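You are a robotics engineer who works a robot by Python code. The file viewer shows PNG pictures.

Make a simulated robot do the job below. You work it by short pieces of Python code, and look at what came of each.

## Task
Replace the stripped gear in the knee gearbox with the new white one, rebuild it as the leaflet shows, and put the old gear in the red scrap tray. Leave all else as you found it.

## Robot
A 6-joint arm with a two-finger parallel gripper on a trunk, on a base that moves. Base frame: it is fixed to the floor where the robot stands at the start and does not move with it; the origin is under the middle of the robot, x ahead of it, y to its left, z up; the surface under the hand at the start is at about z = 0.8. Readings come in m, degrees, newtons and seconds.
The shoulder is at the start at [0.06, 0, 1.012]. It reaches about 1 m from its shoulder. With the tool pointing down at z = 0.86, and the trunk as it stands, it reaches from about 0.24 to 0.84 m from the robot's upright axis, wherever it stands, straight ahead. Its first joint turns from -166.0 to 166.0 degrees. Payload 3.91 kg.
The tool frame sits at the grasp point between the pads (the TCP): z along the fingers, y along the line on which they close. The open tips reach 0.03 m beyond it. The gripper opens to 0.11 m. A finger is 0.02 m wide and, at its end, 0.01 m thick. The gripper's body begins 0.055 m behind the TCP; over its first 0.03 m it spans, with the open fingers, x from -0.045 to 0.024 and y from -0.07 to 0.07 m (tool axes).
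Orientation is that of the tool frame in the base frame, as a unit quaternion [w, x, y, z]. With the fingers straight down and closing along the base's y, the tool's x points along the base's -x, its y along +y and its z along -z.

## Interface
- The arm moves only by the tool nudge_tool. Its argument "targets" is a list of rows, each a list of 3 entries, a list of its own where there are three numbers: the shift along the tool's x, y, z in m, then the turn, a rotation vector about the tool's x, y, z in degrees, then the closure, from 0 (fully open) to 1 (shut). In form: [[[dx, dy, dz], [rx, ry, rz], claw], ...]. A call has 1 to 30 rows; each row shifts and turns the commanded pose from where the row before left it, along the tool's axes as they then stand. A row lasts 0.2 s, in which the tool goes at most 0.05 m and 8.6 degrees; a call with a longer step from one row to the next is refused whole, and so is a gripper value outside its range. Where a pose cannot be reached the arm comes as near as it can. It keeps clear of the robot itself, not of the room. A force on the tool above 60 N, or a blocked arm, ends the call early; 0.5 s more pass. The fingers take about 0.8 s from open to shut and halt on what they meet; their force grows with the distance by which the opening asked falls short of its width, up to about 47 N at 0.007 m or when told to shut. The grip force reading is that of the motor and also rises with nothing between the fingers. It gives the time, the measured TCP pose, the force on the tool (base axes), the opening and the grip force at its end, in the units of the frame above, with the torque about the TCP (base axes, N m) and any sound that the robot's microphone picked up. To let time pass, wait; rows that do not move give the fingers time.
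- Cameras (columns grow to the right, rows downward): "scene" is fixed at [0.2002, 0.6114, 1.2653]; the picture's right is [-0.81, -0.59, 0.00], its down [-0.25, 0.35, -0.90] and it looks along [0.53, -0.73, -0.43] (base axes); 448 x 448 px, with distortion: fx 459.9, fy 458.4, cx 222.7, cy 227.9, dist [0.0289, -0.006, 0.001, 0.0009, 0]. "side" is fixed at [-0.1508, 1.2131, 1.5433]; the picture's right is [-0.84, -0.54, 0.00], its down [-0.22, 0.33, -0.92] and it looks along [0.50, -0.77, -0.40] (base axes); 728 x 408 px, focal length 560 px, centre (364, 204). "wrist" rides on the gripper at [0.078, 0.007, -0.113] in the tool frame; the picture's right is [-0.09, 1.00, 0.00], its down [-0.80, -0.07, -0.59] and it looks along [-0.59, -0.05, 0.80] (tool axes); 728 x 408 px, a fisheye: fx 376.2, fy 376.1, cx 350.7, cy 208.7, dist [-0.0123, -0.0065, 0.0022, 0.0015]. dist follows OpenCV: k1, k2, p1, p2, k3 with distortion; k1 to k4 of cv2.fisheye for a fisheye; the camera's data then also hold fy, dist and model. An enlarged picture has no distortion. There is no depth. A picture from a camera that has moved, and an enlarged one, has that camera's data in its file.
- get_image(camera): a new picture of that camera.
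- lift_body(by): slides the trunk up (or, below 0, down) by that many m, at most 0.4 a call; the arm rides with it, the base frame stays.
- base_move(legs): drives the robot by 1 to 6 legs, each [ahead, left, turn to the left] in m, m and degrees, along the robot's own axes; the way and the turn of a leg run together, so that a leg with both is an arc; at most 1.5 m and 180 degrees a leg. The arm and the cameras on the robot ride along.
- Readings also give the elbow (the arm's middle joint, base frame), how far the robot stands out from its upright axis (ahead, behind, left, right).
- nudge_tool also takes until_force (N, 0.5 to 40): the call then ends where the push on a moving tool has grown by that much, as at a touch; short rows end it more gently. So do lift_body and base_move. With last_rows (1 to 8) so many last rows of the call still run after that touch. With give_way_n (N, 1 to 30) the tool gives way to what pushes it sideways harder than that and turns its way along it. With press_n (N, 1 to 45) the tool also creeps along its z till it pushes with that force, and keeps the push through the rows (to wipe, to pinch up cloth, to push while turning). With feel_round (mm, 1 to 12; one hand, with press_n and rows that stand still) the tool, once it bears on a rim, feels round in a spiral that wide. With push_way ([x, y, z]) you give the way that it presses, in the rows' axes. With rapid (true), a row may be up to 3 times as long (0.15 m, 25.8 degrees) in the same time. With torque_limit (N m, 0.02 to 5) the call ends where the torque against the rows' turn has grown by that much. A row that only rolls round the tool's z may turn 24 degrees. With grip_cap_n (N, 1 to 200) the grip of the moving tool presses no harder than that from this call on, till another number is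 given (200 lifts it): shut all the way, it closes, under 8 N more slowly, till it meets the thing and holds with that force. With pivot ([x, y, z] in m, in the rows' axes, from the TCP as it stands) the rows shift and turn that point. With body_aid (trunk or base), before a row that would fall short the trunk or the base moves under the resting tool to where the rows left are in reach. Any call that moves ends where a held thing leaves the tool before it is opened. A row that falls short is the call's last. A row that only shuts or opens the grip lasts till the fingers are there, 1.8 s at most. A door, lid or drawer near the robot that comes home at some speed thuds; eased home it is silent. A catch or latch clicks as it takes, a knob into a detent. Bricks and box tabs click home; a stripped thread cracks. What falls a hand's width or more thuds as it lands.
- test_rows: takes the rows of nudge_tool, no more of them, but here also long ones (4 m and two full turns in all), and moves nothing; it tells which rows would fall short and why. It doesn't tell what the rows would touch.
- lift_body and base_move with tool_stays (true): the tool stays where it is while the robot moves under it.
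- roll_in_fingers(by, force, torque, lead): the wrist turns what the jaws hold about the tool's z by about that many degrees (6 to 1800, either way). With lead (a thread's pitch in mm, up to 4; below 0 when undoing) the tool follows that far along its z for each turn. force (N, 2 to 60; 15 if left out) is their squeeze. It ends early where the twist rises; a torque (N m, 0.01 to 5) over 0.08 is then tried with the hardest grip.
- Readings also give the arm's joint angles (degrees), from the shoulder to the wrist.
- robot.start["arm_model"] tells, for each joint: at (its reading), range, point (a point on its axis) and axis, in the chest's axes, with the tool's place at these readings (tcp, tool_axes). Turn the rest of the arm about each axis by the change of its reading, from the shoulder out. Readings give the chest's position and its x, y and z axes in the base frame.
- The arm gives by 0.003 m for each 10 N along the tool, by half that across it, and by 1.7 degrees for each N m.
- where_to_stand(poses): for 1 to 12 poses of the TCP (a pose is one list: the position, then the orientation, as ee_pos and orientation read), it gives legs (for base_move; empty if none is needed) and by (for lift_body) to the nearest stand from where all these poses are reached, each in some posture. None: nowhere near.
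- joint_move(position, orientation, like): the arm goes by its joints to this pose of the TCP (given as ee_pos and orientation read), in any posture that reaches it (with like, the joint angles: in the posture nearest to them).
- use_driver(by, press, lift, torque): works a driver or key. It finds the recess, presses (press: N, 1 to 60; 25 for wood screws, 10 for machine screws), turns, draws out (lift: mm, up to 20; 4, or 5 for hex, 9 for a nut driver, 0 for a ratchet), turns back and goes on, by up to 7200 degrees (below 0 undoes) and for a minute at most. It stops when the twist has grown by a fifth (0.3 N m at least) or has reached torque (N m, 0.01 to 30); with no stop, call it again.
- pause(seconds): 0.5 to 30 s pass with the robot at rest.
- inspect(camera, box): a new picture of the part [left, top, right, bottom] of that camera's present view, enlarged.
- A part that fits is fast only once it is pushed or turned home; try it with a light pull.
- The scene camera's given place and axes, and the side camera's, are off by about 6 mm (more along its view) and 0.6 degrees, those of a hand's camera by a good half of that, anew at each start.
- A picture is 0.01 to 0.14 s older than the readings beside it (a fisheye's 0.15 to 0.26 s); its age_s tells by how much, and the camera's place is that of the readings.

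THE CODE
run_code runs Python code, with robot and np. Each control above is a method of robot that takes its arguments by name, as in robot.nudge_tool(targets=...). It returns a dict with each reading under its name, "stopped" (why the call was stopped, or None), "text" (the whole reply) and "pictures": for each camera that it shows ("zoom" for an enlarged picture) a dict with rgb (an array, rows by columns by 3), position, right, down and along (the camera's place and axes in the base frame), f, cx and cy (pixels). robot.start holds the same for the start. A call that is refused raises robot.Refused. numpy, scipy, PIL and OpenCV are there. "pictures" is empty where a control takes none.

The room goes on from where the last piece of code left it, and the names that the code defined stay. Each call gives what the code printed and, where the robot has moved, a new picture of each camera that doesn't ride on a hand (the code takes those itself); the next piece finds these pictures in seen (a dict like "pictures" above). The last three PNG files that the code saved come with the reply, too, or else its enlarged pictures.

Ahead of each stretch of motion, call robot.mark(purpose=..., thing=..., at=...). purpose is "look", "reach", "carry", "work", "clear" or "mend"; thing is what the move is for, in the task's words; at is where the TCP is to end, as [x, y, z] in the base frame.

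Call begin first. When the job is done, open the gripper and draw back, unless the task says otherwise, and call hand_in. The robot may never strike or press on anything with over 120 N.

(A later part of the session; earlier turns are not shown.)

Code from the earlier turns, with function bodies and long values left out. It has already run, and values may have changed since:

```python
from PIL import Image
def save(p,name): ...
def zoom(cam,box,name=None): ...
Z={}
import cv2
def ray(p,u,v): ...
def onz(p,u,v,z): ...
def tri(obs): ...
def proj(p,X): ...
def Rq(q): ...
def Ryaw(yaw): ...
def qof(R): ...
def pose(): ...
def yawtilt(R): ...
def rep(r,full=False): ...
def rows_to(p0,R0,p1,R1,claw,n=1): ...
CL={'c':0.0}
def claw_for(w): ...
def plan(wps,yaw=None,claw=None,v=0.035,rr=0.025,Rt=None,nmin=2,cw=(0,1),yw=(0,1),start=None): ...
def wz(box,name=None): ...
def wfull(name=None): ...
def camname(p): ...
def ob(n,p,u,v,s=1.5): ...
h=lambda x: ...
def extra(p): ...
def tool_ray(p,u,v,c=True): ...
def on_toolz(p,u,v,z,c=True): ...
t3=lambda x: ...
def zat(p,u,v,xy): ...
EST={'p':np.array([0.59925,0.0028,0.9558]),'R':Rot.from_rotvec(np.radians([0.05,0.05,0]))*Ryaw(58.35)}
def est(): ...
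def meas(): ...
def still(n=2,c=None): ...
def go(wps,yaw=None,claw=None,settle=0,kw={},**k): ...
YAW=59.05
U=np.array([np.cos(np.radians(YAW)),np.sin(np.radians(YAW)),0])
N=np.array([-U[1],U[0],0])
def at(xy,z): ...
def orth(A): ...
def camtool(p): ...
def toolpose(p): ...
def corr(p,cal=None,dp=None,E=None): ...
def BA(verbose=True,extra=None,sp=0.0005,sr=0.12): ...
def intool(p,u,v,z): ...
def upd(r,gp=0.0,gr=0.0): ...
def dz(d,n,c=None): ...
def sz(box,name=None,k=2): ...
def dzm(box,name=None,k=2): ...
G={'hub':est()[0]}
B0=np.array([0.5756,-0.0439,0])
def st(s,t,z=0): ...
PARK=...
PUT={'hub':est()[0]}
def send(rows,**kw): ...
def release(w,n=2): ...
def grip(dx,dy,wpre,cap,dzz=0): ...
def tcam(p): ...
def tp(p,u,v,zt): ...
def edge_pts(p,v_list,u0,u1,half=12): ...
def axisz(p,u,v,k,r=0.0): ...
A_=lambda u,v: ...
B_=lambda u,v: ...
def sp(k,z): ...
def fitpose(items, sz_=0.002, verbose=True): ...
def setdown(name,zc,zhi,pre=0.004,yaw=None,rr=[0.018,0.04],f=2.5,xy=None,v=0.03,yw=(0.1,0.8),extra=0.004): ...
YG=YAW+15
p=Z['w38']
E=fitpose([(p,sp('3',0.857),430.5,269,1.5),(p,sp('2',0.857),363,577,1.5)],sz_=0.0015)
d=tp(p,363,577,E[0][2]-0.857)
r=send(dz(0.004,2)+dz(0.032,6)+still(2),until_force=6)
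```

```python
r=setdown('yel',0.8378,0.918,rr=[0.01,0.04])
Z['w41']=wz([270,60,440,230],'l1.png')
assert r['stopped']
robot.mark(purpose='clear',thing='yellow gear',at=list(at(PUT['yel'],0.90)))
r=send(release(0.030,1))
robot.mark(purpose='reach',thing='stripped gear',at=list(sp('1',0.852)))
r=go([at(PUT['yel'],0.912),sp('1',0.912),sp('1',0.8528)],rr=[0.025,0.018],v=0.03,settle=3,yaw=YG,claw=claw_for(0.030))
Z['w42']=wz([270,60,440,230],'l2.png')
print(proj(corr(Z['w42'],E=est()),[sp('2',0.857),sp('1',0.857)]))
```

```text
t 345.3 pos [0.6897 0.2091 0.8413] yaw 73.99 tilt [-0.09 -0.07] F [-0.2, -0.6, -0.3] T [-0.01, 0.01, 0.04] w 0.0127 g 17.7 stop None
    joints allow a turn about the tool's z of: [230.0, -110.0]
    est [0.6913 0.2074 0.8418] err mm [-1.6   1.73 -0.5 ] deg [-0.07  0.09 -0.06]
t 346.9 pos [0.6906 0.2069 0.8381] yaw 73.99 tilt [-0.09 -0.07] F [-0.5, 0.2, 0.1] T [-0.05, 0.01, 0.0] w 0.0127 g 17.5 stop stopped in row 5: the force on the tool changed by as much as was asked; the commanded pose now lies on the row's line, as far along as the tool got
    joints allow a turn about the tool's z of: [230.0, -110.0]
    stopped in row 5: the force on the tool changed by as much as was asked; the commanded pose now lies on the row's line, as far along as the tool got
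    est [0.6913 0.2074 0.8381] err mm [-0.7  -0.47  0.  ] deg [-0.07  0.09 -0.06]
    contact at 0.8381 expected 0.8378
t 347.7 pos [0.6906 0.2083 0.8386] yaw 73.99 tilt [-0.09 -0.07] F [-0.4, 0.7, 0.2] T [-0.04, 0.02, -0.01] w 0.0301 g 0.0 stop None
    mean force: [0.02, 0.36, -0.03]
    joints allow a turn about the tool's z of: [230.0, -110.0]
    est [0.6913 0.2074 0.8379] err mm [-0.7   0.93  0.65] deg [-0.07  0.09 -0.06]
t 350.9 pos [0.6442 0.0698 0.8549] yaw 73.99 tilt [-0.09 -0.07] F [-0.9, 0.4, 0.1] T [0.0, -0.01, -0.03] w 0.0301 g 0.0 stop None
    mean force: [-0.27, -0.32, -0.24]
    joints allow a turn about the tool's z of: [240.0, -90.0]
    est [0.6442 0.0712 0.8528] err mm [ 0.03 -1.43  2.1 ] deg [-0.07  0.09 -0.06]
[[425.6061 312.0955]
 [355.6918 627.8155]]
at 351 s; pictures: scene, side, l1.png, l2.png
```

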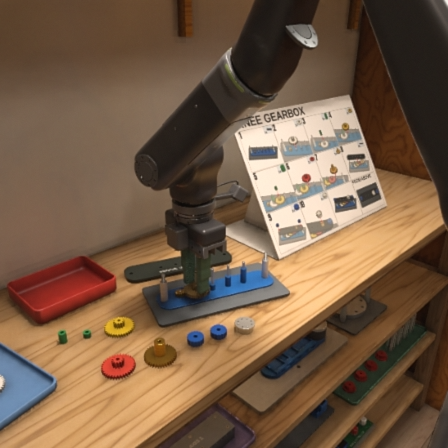

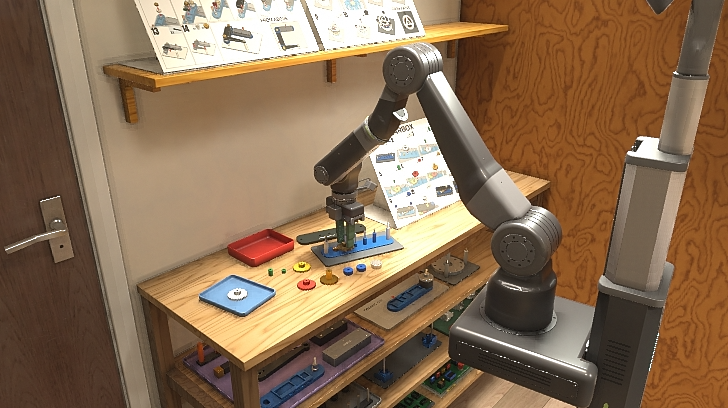

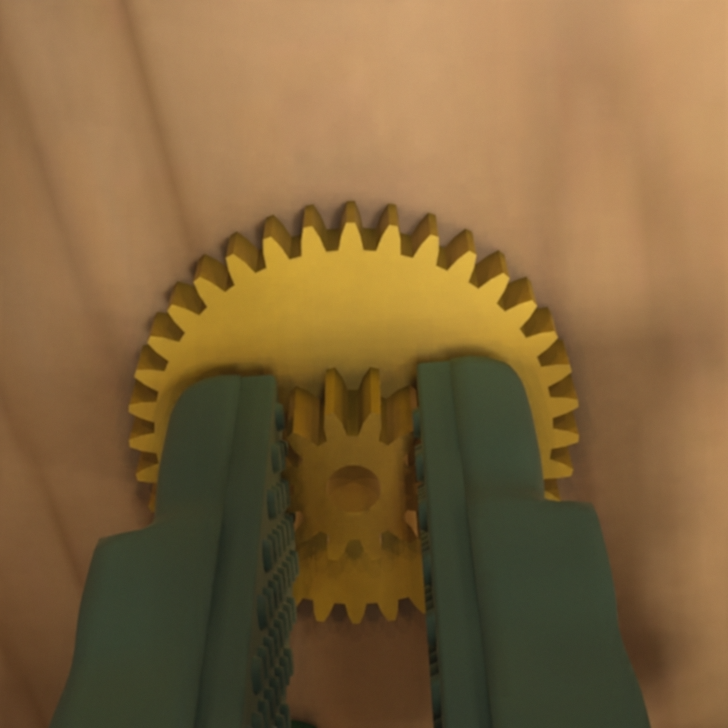

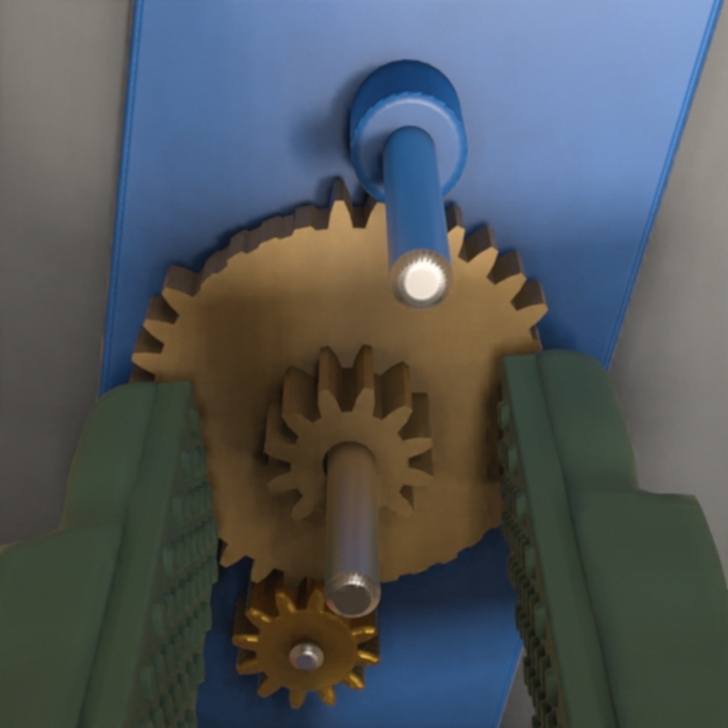

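```python
p=Z['w42']
E=fitpose([(p,sp('2',0.857),421.5,282,1.5),(p,sp('1',0.857),351.5,599,1.5),(p,sp('m',0.8267),306,657,2)],sz_=0.0015)
EST['p']=E[0].copy()
d=tp(p,351.5,599,E[0][2]-0.857);print(d*1000)
r=grip(float(d[0]),float(d[1]),0.022,18,dzz=float(E[0][2]-0.8519))
Z['w43']=wz([270,60,440,230],'l1.png');G['old']=est()
TRAY=np.array([0.832,0.206,0])
robot.mark(purpose='carry',thing='stripped gear',at=list(at(TRAY,0.842)))
r=send(dz(0.004,2)+dz(0.041,7)+still(2),until_force=6)
Z['w44']=wz([270,30,440,200],'l2.png')
Z['s44']=sz([165,235,240,310],'l3.png')
Z['t1']=zoom('scene',[0,235,125,335])
for n,(u,v) in dict(a=(372,172),b=(715,33),c=(930,125),d=(585,291)).items(): print(n,onz(corr(Z['d2']),h(u),h(v),0.8036+0.026))
```

```text
fit s 135.24 t 0.95 z 855.38 yaw 74.16 tilt [-0.1  -0.01] res [-0.2 -0.1  0.3 -0.3 -0.2  0.7] sd z 0.61
[ 1.3019 -0.2524 -1.6206]
t 352.9 pos [0.6431 0.0688 0.8521] yaw 73.99 tilt [ 0.07 -0.09] F [0.6, 1.4, 2.4] T [0.03, 0.03, 0.01] w 0.0127 g 15.6 stop None
    mean force: [-0.15, 0.26, 0.79]
    joints allow a turn about the tool's z of: [240.0, -90.0]
    est [0.6442 0.0713 0.8519] err mm [-1.12 -2.45  0.2 ] deg [-0.09 -0.07 -0.06]
t 355.7 pos [0.6425 0.0697 0.8947] yaw 73.99 tilt [-0.02 -0.16] F [-0.6, 0.3, -0.5] T [-0.01, 0.0, 0.02] w 0.0127 g 14.7 stop None
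    mean force: [0.19, 0.37, -0.17]
    joints allow a turn about the tool's z of: [240.0, -90.0]
    est [0.6442 0.0713 0.8969] err mm [-1.72 -1.55 -2.2 ] deg [-0.16  0.02 -0.06]
a [0.9153 0.2513 0.8296]
b [0.8912 0.1129 0.8296]
c [0.7841 0.1278 0.8296]
d [0.8016 0.2736 0.8296]
at 356 s; pictures: scene, side, l1.png, l2.png, l3.png
```

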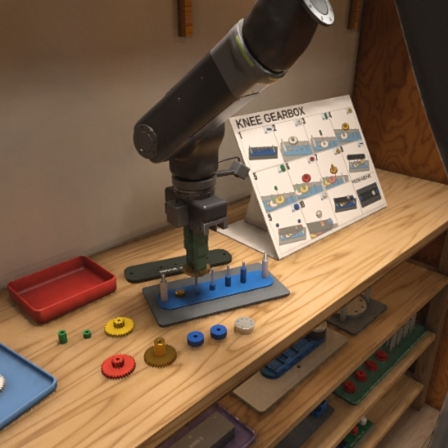

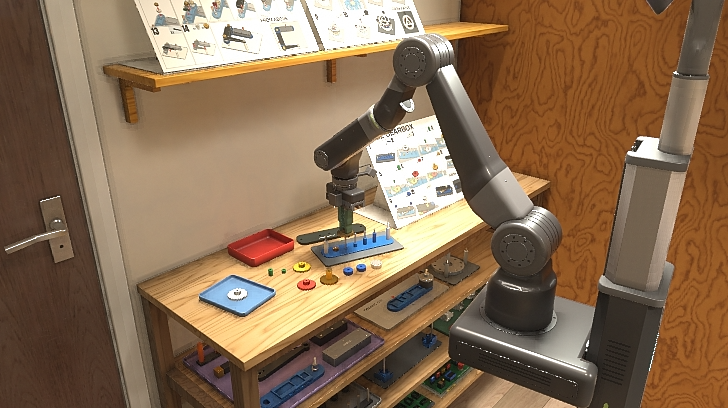

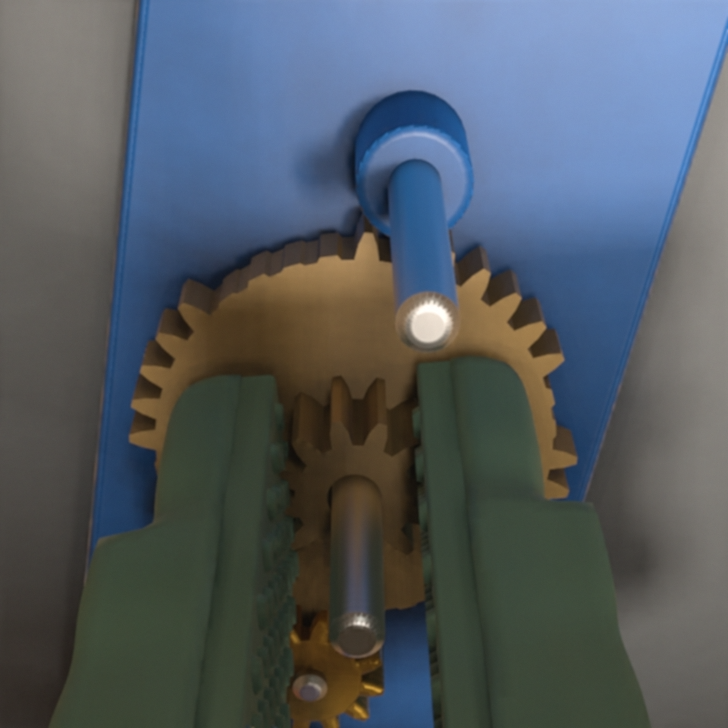

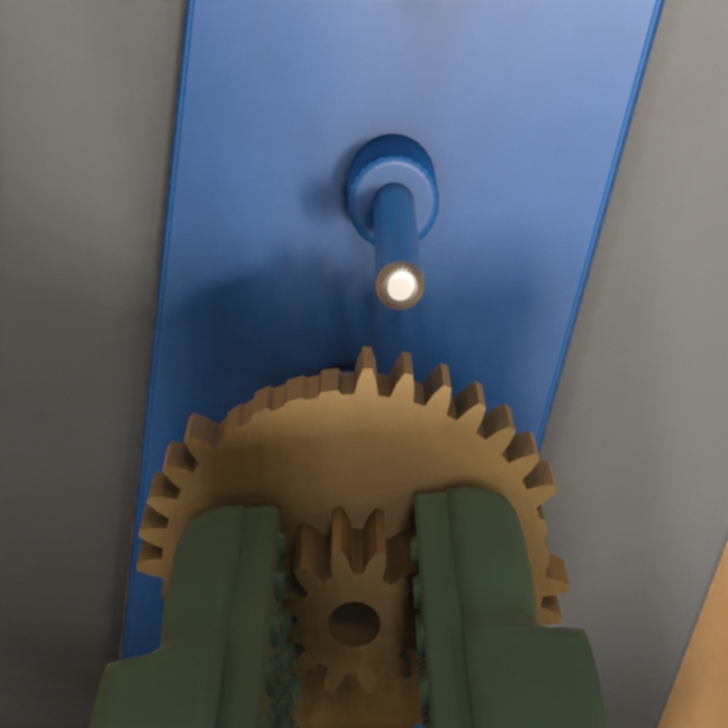

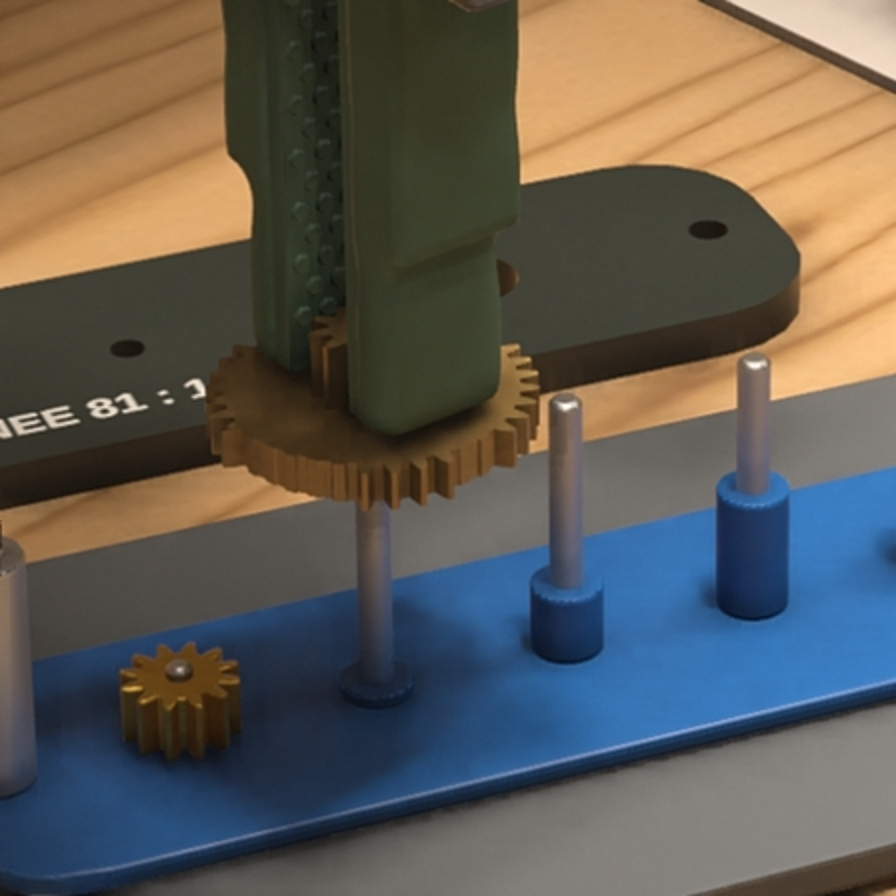

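```python
Z['t1']=zoom('scene',[0,215,130,345]);Image.fromarray(Z['t1']['rgb']).resize((896,896),Image.BICUBIC).save('l1.png')
for n,(u,v) in dict(a=(0,340),b=(300,215),c=(820,5)).items(): print(n,onz(corr(Z['d2']),h(u),h(v),0.8036))
Z['t2']=dzm([207,277,267,311],'l2.png')
print(onz(corr(Z['d2']),h(447),h(560),0.8036+0.003+0.0157))
p0,R0=est()
print(robot.test_rows(targets=rows_to(p0,R0,np.array([0.835,0.197,0.915]),Ryaw(YG),1))['text'])
```

```text
a [0.9693 0.3619 0.8036]
b [0.9517 0.2514 0.8036]
c [0.9128 0.0349 0.8036]
[0.7353 0.4018 0.8223]
every row is in reach
at 356 s; pictures: scene, side, l1.png, l2.png
```

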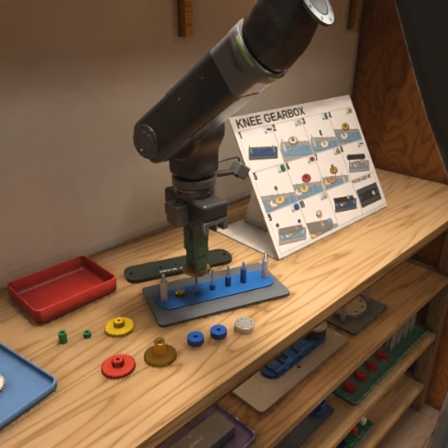

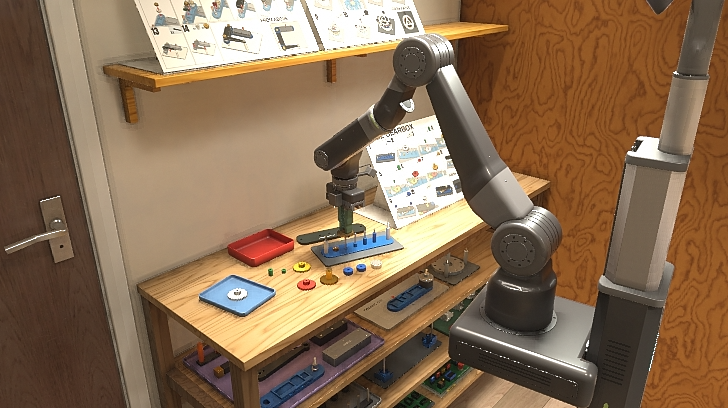

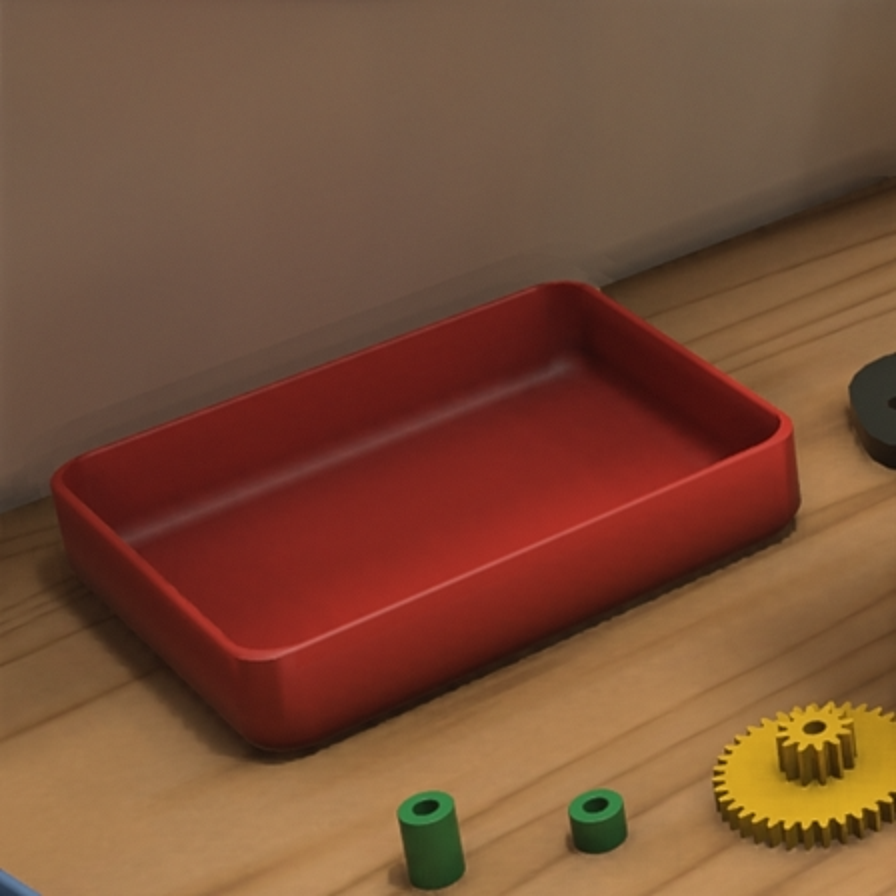

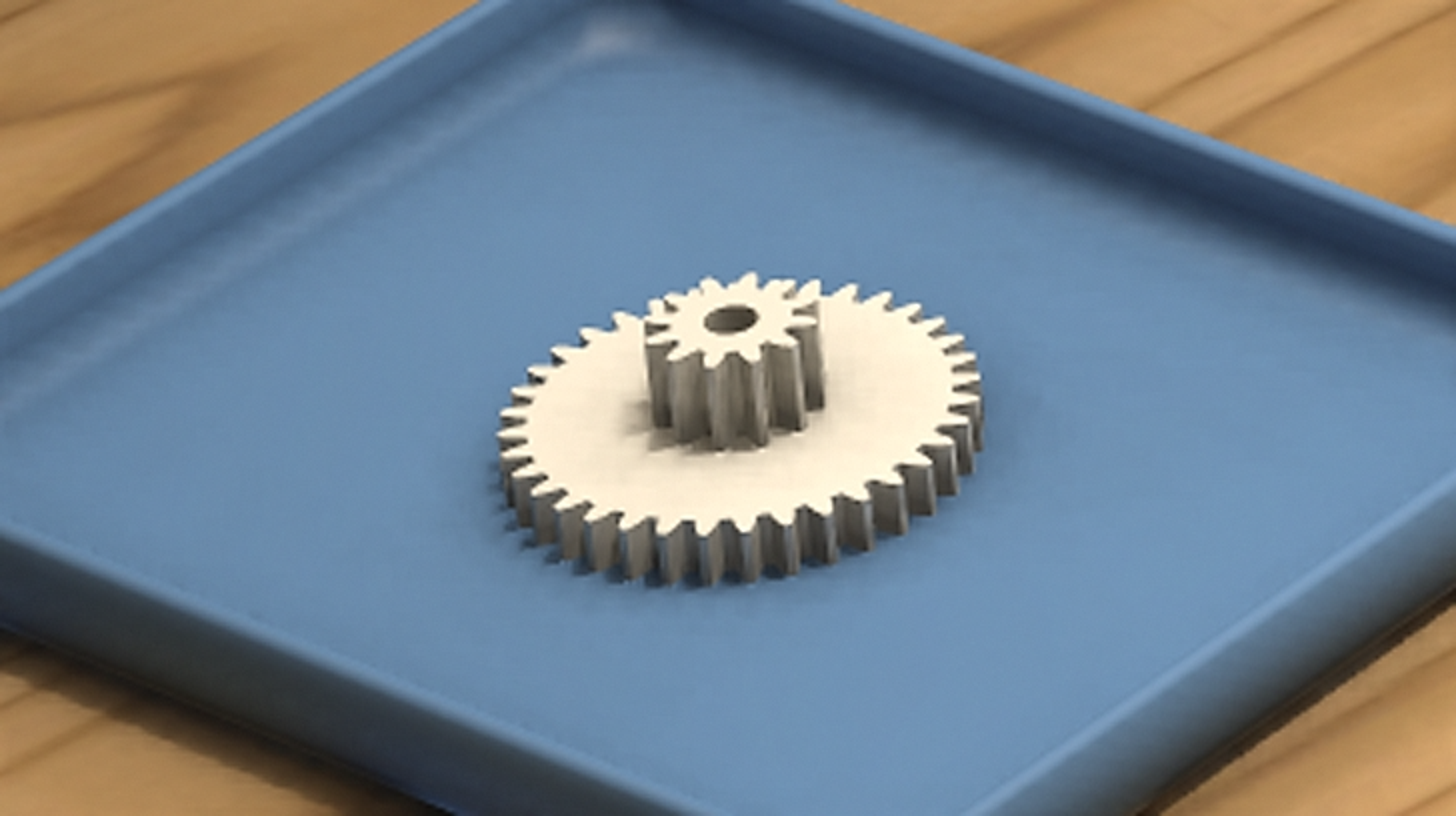

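```python
pc=corr(Z['t2']);c=onz(pc,h(731),h(319),0.8223);print(c)
ang=[]
for u,v in [(712,366),(757,361),(668,360),(796,346),(818,321),(752,273),(709,279),(644,343),(647,321)]:
    d=onz(pc,h(u),h(v),0.8223)-c;ang.append(np.degrees(np.arctan2(d[1],d[0])))
ph=np.degrees(np.angle(np.mean(np.exp(1j*np.radians(ang)*12))))/12;print(np.mod(ang,30).round(1),ph)
YW=ph+15+30*round((YG-ph-15)/30);print('yaw for the white gear',YW)
WG=c.copy()
PARK['old']=np.array([0.835,0.197,0])
r=setdown('old',0.8405,0.918,rr=[0.01,0.04],pre=0.006,extra=0.006)
Z['w45']=wfull('l1.png')
assert r['stopped']
robot.mark(purpose='clear',thing='stripped gear',at=list(at(PUT['old'],0.90)))
r=send(release(0.030,1))
robot.mark(purpose='reach',thing='new white gear',at=list(at(WG,0.841)))
r=go([at(PUT['old'],0.90),at(WG,0.90),at(WG,0.8445)],rr=[0.022,0.025],v=0.03,settle=3,yaw=YW,claw=claw_for(0.034),yw=(0.15,0.7),cw=(0.2,0.5))
Z['w46']=wz([270,60,440,230],'l2.png')
print(proj(corr(Z['w46'],E=est()),WG),toolpose(Z['w46'])[0])
```

```text
[0.7351 0.4021 0.8223]
[ 2.2  1.   1.1 28.8  0.1  0.6 29.3  2.6  5.1] 1.1629944137837285
yaw for the white gear 76.16299441378374
t 358.8 pos [0.835  0.195  0.8452] yaw 73.99 tilt [ 0.14 -0.18] F [-0.1, -1.1, 0.5] T [0.01, -0.02, -0.03] w 0.0127 g 14.6 stop None
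    joints allow a turn about the tool's z of: [230.0, -100.0]
    est [0.835  0.197  0.8465] err mm [ 0.  -2.  -1.3] deg [-0.18 -0.14 -0.06]
t 360.7 pos [0.8352 0.195  0.8419] yaw 73.99 tilt [-0.02 -0.16] F [-0.3, 0.1, 0.7] T [0.01, 0.01, 0.01] w 0.0127 g 15.0 stop stopped in row 7: the force on the tool changed by as much as was asked; the commanded pose now lies on the row's line, as far along as the tool got
    joints allow a turn about the tool's z of: [230.0, -100.0]
    stopped in row 7: the force on the tool changed by as much as was asked; the commanded pose now lies on the row's line, as far along as the tool got
    est [0.835  0.197  0.8419] err mm [ 0.2 -2.   0. ] deg [-0.16  0.02 -0.06]
    contact at 0.8419 expected 0.8405
t 361.5 pos [0.8347 0.1955 0.8421] yaw 73.99 tilt [-0.02 -0.16] F [0.0, 0.5, 0.3] T [0.01, 0.03, 0.01] w 0.0298 g 0.2 stop None
    mean force: [0.48, 0.1, 0.41]
    joints allow a turn about the tool's z of: [230.0, -100.0]
    est [0.835  0.197  0.8412] err mm [-0.3 -1.5  0.9] deg [-0.16  0.02 -0.06]
t 365.9 pos [0.7339 0.3995 0.8444] yaw 75.78 tilt [-0.06 -0.48] F [-0.2, -0.8, 0.6] T [-0.04, 0.04, -0.02] w 0.0337 g 0.1 stop None
    mean force: [-0.19, -0.13, -0.09]
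    joints allow a turn about the tool's z of: [220.0, -120.0]
    est [0.7351 0.4021 0.8445] err mm [-1.2  -2.61 -0.1 ] deg [-0.48  0.06 -0.38]
[[354.7539 475.4054]] [0.7334 0.4002 0.8445]
at 366 s; pictures: scene, side, l1.png, l2.png
```

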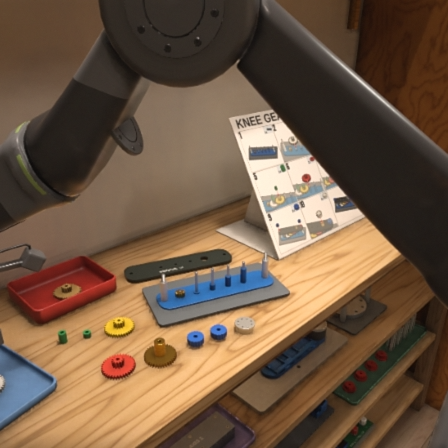

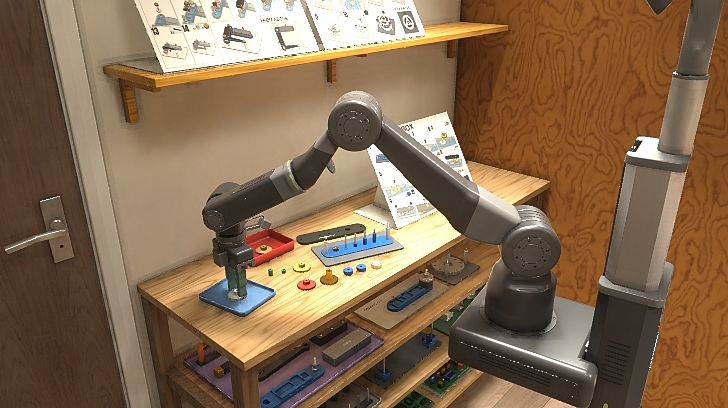

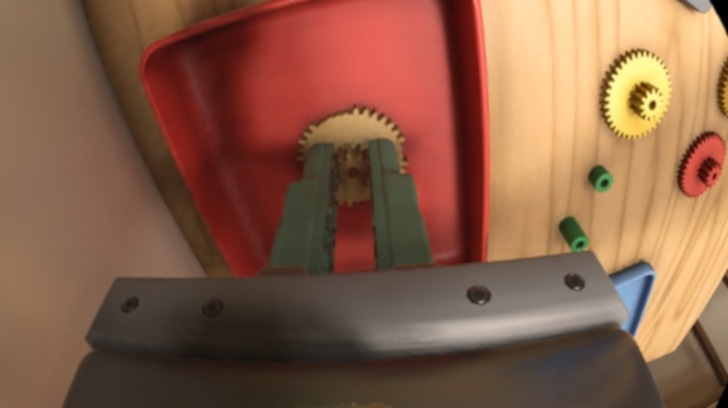

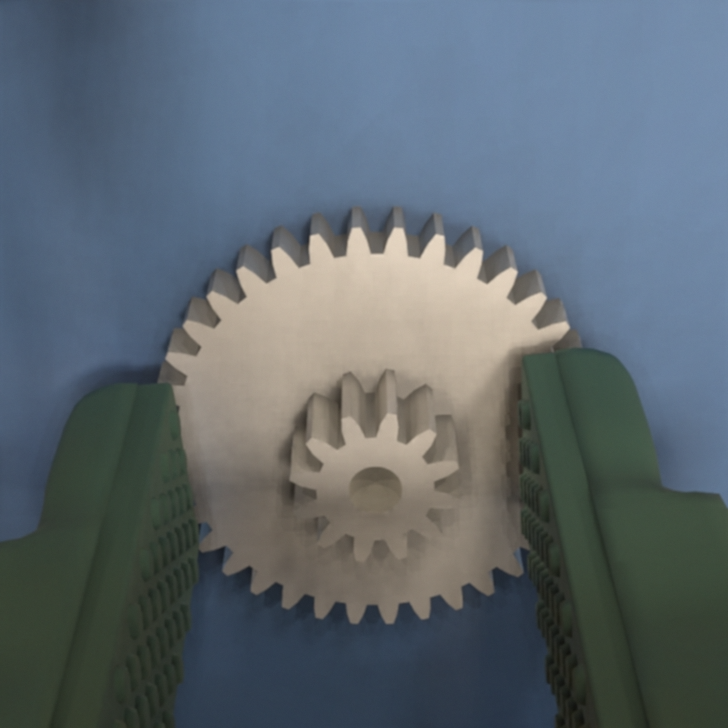

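```python
def fitwheel(p,pts,R=0.02375,n=36,zt=None,z0=0.03):
    cam=tcam(p)
    P=np.array([onz(cam,u,v,z0 if zt is None else zt) for u,v in pts])
    A=np.c_[2*P[:,:2],np.ones(len(P))];s=np.linalg.lstsq(A,(P[:,:2]**2).sum(1),rcond=None)[0];c=s[:2];r=np.sqrt(s[2]+c@c)
    a=np.arctan2(*(P[:,:2]-c).T[::-1]);ph=np.degrees(np.angle(np.mean(np.exp(1j*a*n))))/n
    rms=np.std(np.linalg.norm(P[:,:2]-c,axis=1))
    o=cam['position']
    if zt is None:
        k=R/r;C=o+(np.r_[c,z0]-o)*k
    else: C=np.r_[c,zt]
    print('centre mm',(C*1000).round(2),'r %.2f'%(r*1000),'phase %.2f'%ph,'rms %.2f'%(rms*1000))
    return C,ph,r
wp=[(358,229),(398,229),(438,235),(477,249),(513,269),(544,295),(317,235),(279,249),(244,269),(212,295),(188,324),(168,357),(356,624),(389,624),(423,619),(457,609),(489,595),(518,575),(321,618),(287,608),(256,594),(226,574),(202,551)]
fitwheel(Z['w46'],wp)
yp=[(351,222),(391,226),(431,236),(469,252),(311,225),(272,238),(235,254),(356,624),(322,621),(390,620)]
fitwheel(Z['w41'],yp)
fitwheel(Z['w41'],yp,zt=0.0282)
print(tp(Z['w41'],354,489,0.0183)*1000,tp(Z['w46'],375.5,490,0.0195)*1000)
pp=[(349,418),(390,415),(432,431),(458,464),(459,503),(438,537),(402,559),(360,561),(321,545),(294,478),(309,440)]
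fitwheel(Z['w46'],pp,R=0.00875,n=12,zt=0.0195)
```

```text
centre mm [-1.41  2.15 31.04] r 23.57 phase 0.21 rms 0.08
centre mm [-0.13 -0.17 29.64] r 23.81 phase 4.35 rms 0.10
centre mm [ 0.66 -0.11 28.2 ] r 23.51 phase 4.35 rms 0.09
[ 0.7172 -0.0264 18.3   ] [-0.2955  2.055  19.5   ]
centre mm [-0.34  2.12 19.5 ] r 8.57 phase -14.80 rms 0.11
at 366 s; pictures: none, as the robot has not moved
```

```python
r=grip(-0.0005,0.0021,0.023,18,dzz=0.0013)
Z['w47']=wz([270,60,440,230],'l1.png')
def phase_world(p,E,pts,z,n,c=None):
    cam=corr(p,E=E) if E is not None else corr(p)
    P=np.array([onz(cam,u,v,z) for u,v in pts])
    if c is None:
        A=np.c_[2*P[:,:2],np.ones(len(P))];s=np.linalg.lstsq(A,(P[:,:2]**2).sum(1),rcond=None)[0];c=s[:2]
    a=np.arctan2(*(P[:,:2]-c[:2]).T[::-1])-np.radians(YAW)
    m=np.mean(np.exp(1j*a*n));print('centre s,t',((c[:2]-B0[:2])@U[:2]*1000).round(2),((c[:2]-B0[:2])@N[:2]*1000).round(2),'r',np.linalg.norm(P[:,:2]-c[:2],axis=1).mean().round(5),'phase to U %.2f'%(np.degrees(np.angle(m))/n),'coh %.2f'%abs(m))
    return np.degrees(np.angle(m))/n
E34=fitpose([(Z['w34'],sp('2',0.857),320.5,231,1.5),(Z['w34'],sp('1',0.857),351.5,537,1.5)],sz_=0.003)
phase_world(Z['w34'],E34,[(303,607),(313,637),(343,655),(377,659),(412,649),(437,627),(443,594),(429,566),(308,574)],0.8255,12)
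Z['s47']=sz([170,283,192,305],'l2.png')
Z['d47']=dzm([324,241,350,256],'l3.png')
```

```text
t 367.9 pos [0.7328 0.4009 0.8441] yaw 76.35 tilt [-0.06 -0.48] F [0.6, -0.2, -0.5] T [0.01, 0.02, 0.0] w 0.0129 g 15.5 stop None
    mean force: [-0.11, 0.27, -0.06]
    joints allow a turn about the tool's z of: [220.0, -120.0]
    est [0.7332 0.4031 0.8432] err mm [-0.39 -2.2   0.9 ] deg [-0.48  0.06  0.19]
fit s 134.80 t 0.67 z 866.35 yaw 59.02 tilt [ 0.05 -0.01] res [-0.1  0.   0.1 -0.1] sd z 0.81
centre s,t 163.8 0.35 r 0.0088 phase to U 0.59 coh 0.91
at 368 s; pictures: scene, side, l1.png, l2.png, l3.png
```

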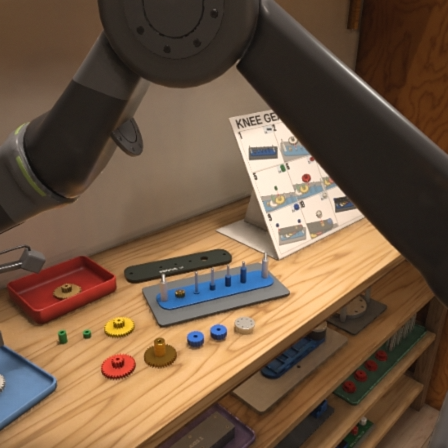

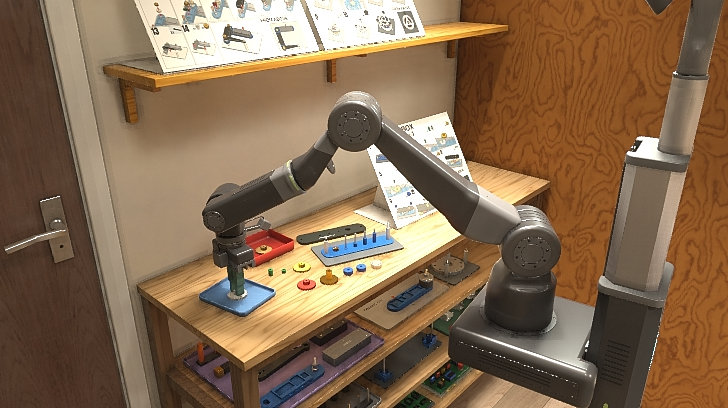

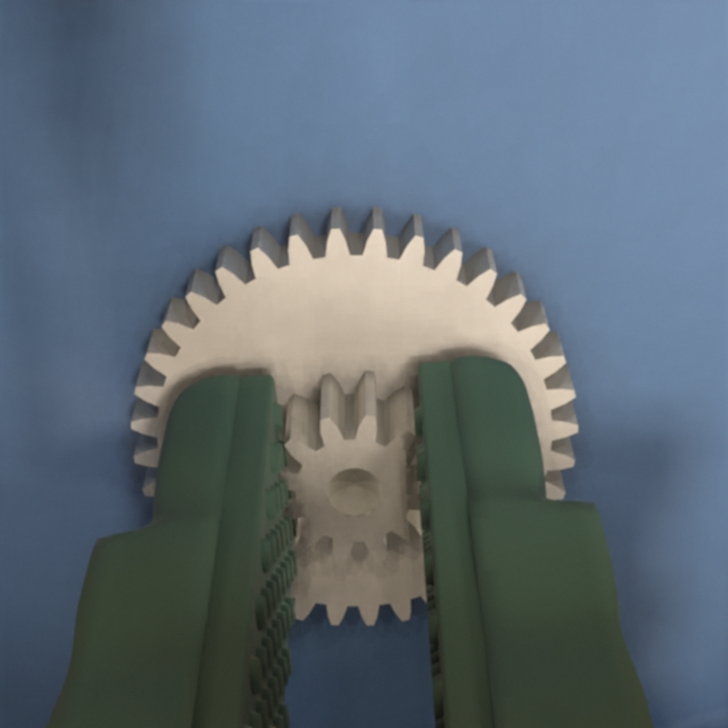

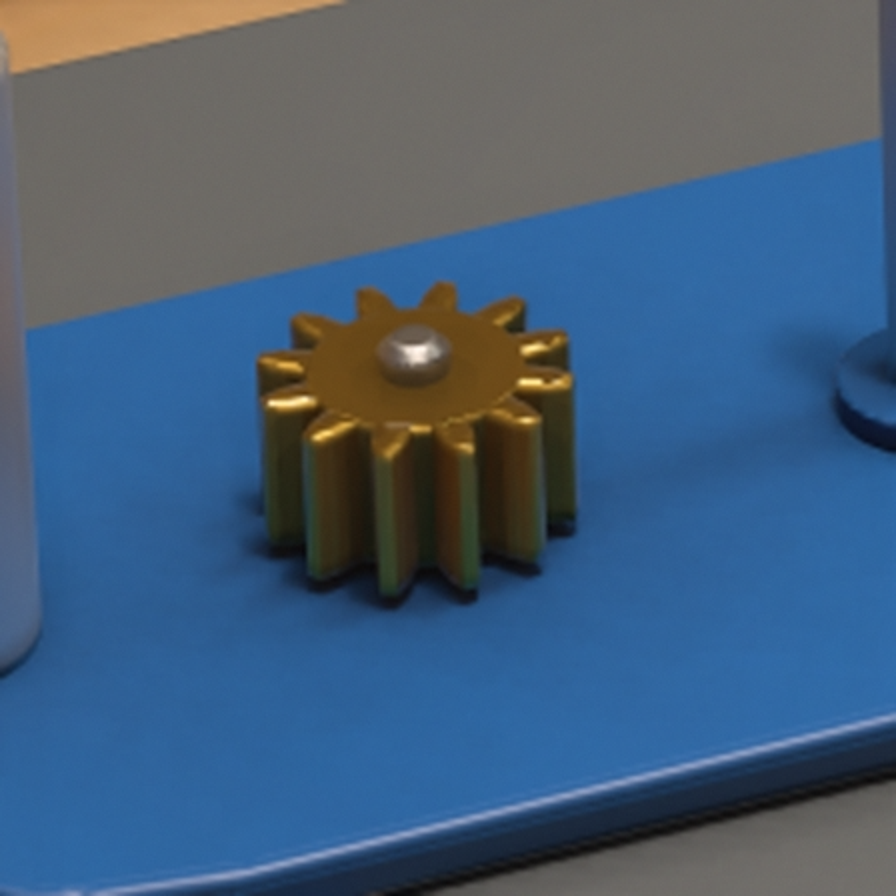

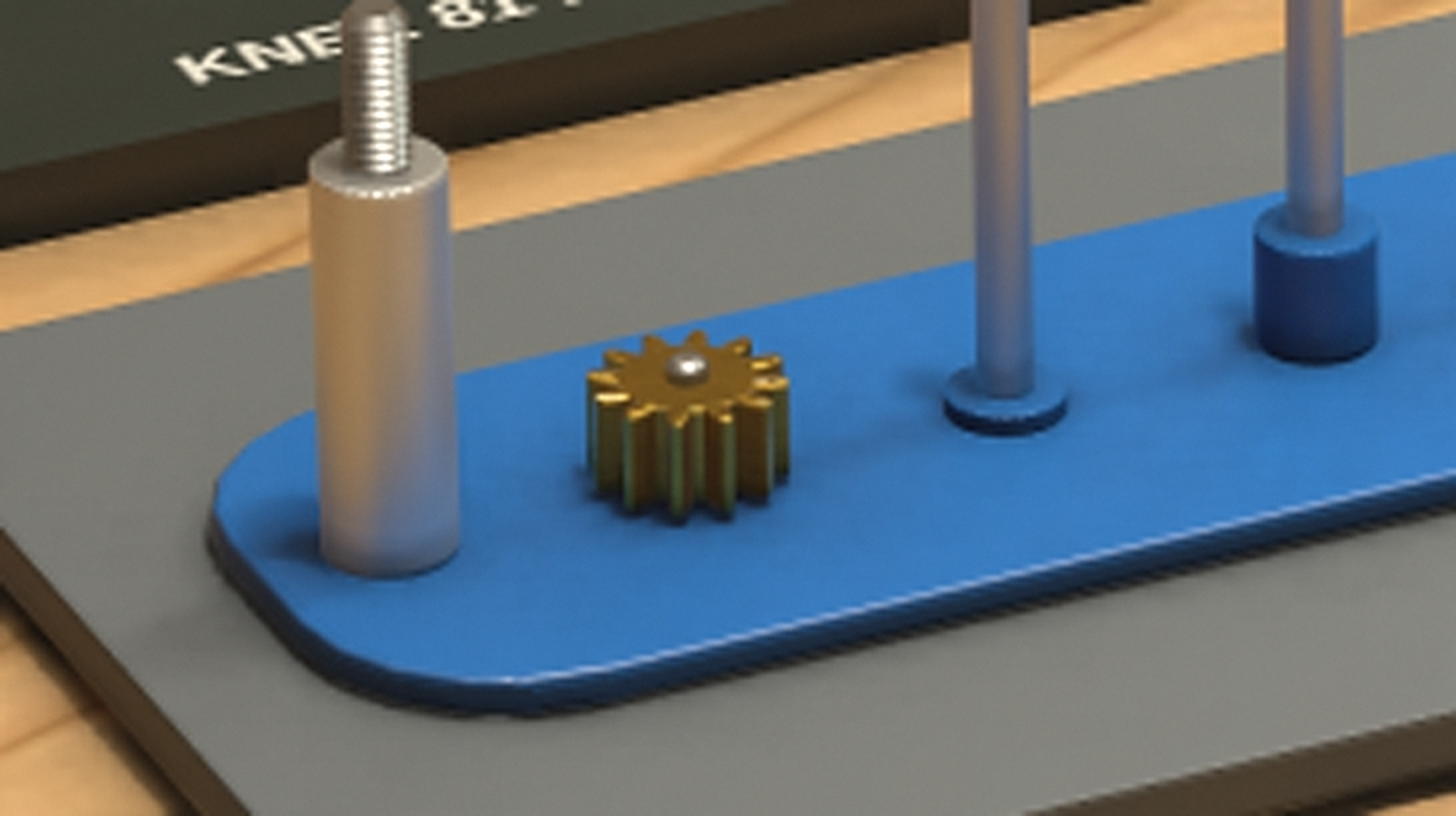

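```python
robot.mark(purpose='carry',thing='new white gear',at=list(sp('1',0.8518)))
r=go([at(est()[0],0.918),sp('1',0.918),sp('1',0.8945)],rr=[0.03,0.012],v=0.03,settle=3,yaw=74.25,yw=(0.15,0.7))
Z['w48']=wz([270,0,470,200],'l1.png')
Z['s48']=sz([165,235,240,310],'l2.png')
print(proj(corr(Z['w48'],E=est()),[sp('3',0.857),sp('2',0.857),sp('1',0.857)]))
```

```text
t 373.4 pos [0.6434 0.0702 0.8962] yaw 74.31 tilt [0. 0.] F [0.1, 0.3, -0.1] T [0.01, 0.01, 0.04] w 0.0129 g 15.7 stop None
    mean force: [-0.04, 0.2, -0.17]
    joints allow a turn about the tool's z of: [240.0, -90.0]
    est [0.6442 0.0712 0.8945] err mm [-0.77 -1.03  1.7 ] deg [0.   0.   0.06]
[[394.9494  95.6819]
 [340.7868 362.5   ]
 [298.1991 572.2976]]
at 373 s; pictures: scene, side, l1.png, l2.png
```

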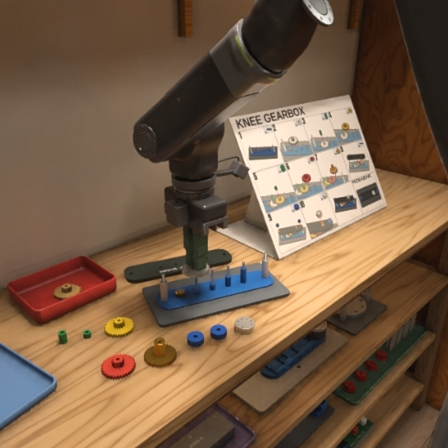

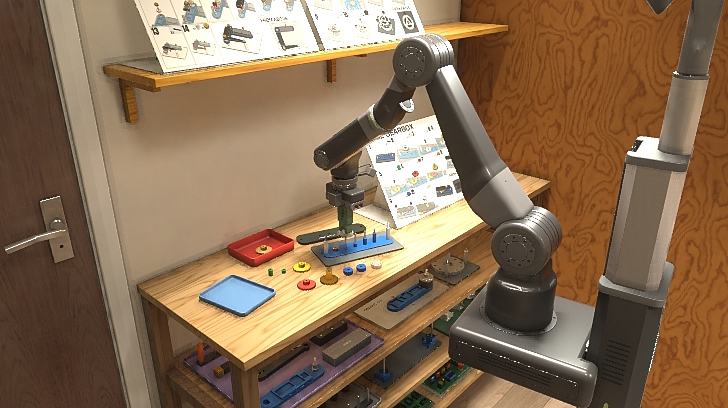

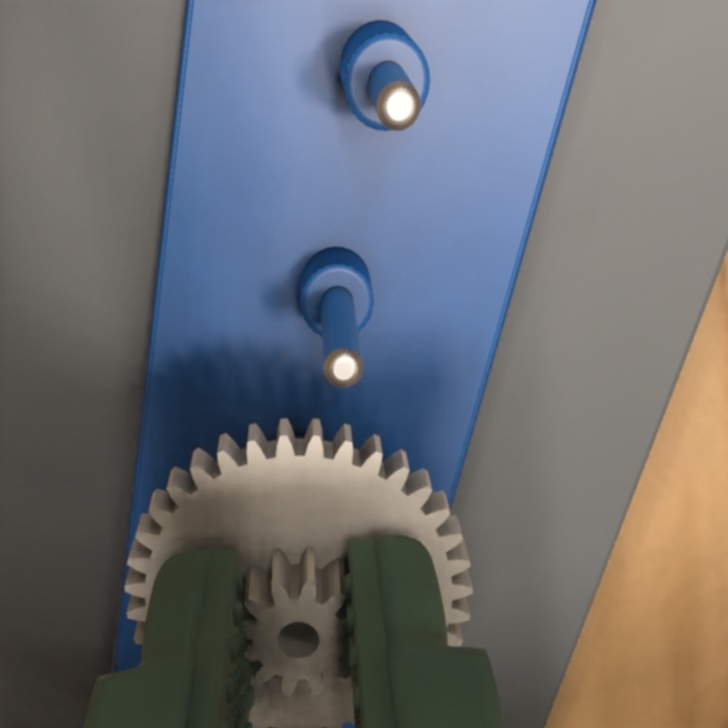

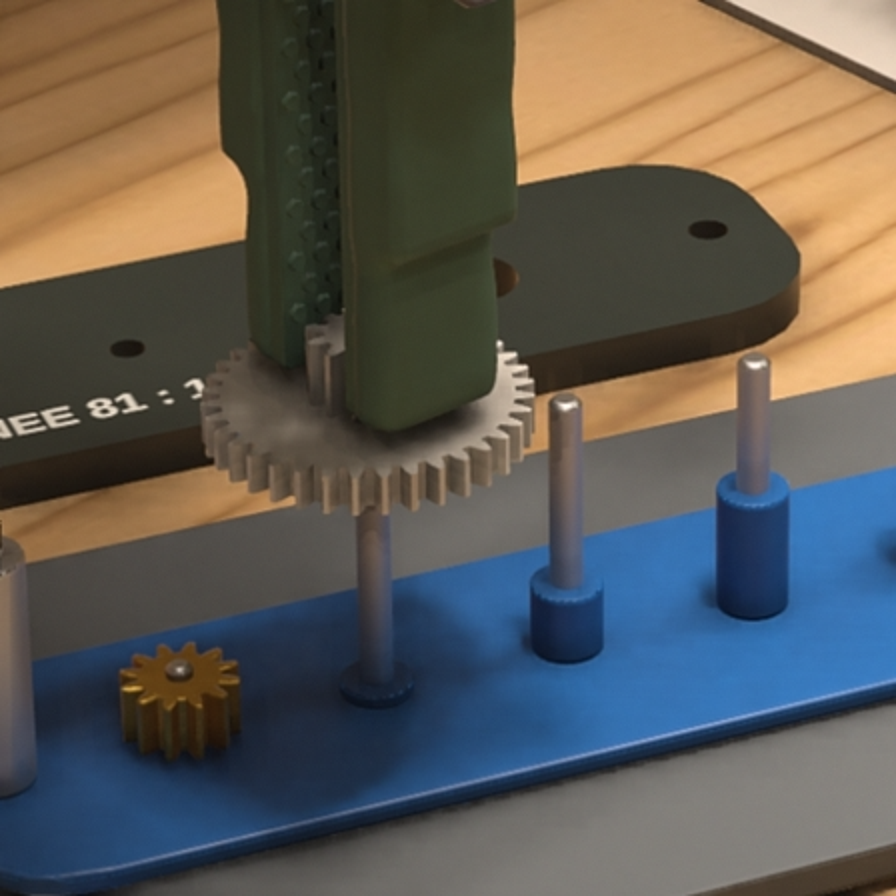

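```python
def blob(p,u,v,r=20,bright=True,frac=0.5):
    g=p['rgb'].astype(float).min(2) if bright else 255-p['rgb'].astype(float).mean(2)
    y0,y1,x0,x1=max(0,int(v-r)),int(v+r+1),max(0,int(u-r)),int(u+r+1)
    a=g[y0:y1,x0:x1];pk=np.median(g[int(v)-3:int(v)+4,int(u)-3:int(u)+4]);lo=np.percentile(a,25)
    m=(a>lo+frac*(pk-lo)).astype(np.uint8);n,l=cv2.connectedComponents(m);k=l[int(v)-y0,int(u)-x0]
    ys,xs=np.nonzero(l==k);return float(xs.mean()+x0),float(ys.mean()+y0),len(xs)
p=Z['w48']
b3=blob(p,399,105,frac=0.75);b2=blob(p,344,368,frac=0.75);print(b3,b2)
E=fitpose([(p,sp('3',0.857),b3[0],b3[1],1.0),(p,sp('2',0.857),b2[0],b2[1],1.0)],sz_=0.0015)
Z['w48b']=wz([270,60,440,230],'l1.png')
bore=tp(p,298.5,639.5,0.0186);print('bore',bore*1000)
def offs(E,part,target):
    d=E[1].inv().apply(target-E[0])-part;print('target - part, tool axes (mm)',(d*1000).round(2));return d
d=offs(E,bore,sp('1',0.857))
pc=corr(Z['s48'])
def lat(pc,u,v,X):
    o,dd=ray(pc,u,v);q=np.array([-dd[1],dd[0]])/np.linalg.norm(dd[:2]);return float((o-X)[:2]@q)*1000,q
print('scene: wheel centre',lat(pc,h((201+535)/2),h(415),sp('1',0)),'shaft',lat(pc,h(374),h(540),sp('1',0)))
```

```text
(399.28151986183076, 105.34024179620035, 579) (344.05515587529976, 367.0959232613909, 417)
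fit s 133.01 t -0.13 z 896.11 yaw 74.51 tilt [ 0.04 -0.05] res [-0.1 -0.1  0.1  0.1] sd z 0.71
bore [ 0.2352  0.0042 18.6   ]
target - part, tool axes (mm) [-1.36  0.28 20.51]
scene: wheel centre (0.4955176791677043, array([0.7707, 0.6372])) shaft (0.17838338530964518, array([0.771 , 0.6368]))
at 373 s; pictures: l1.png
```

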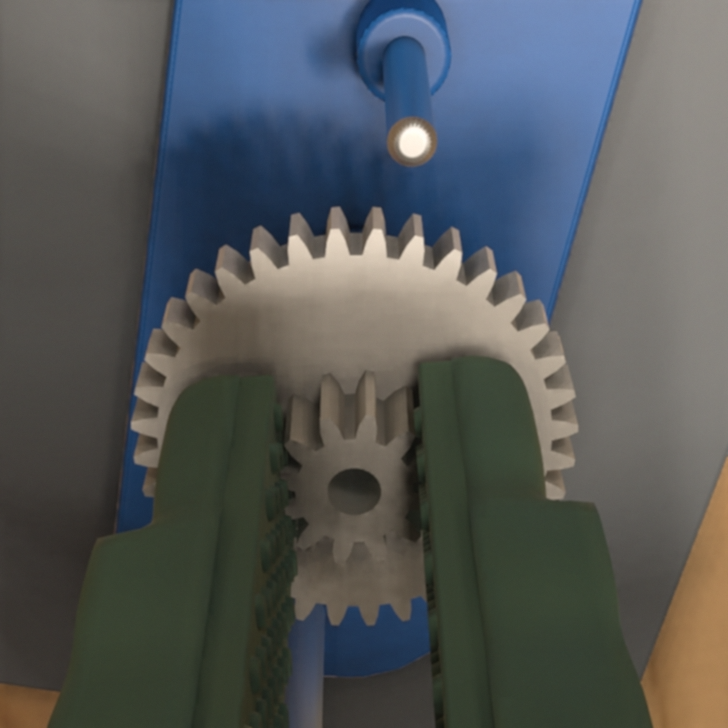

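```python
wp=[(337,229),(376,229),(417,235),(456,249),(492,269),(523,295),(296,235),(257,249),(222,269),(191,295),(167,324),(147,357),(335,625),(370,625),(405,620),(302,619)]
C,ph,_=fitwheel(Z['w48b'],wp,R=0.02351)
EST['p']=E[0].copy()
def wrow(dw,turn=0,c=None): return [[float(x) for x in EST['R'].inv().apply(dw)],[0,0,turn],CL['c'] if c is None else c]
rows=[wrow(np.array([-0.0002,0.0005,-0.0015]))]+dz(-0.008,8)
r=send(rows+still(2),until_force=4)
Z['w49']=wz([270,0,470,200],'l1.png')
Z['s49']=sz([165,235,240,310],'l2.png')
```

```text
centre mm [-0.19  0.18 28.96] r 23.69 phase 0.21 rms 0.06
t 375.7 pos [0.6433 0.07   0.8849] yaw 74.31 tilt [0.09 0.07] F [0.3, 0.8, 0.4] T [-0.01, 0.0, -0.02] w 0.0128 g 15.1 stop None
    mean force: [1.15, 0.57, -0.03]
    joints allow a turn about the tool's z of: [240.0, -90.0]
    est [0.6439 0.0706 0.8866] err mm [-0.61 -0.6  -1.71] deg [ 0.07 -0.09  0.06]
at 376 s; pictures: scene, side, l1.png, l2.png
```

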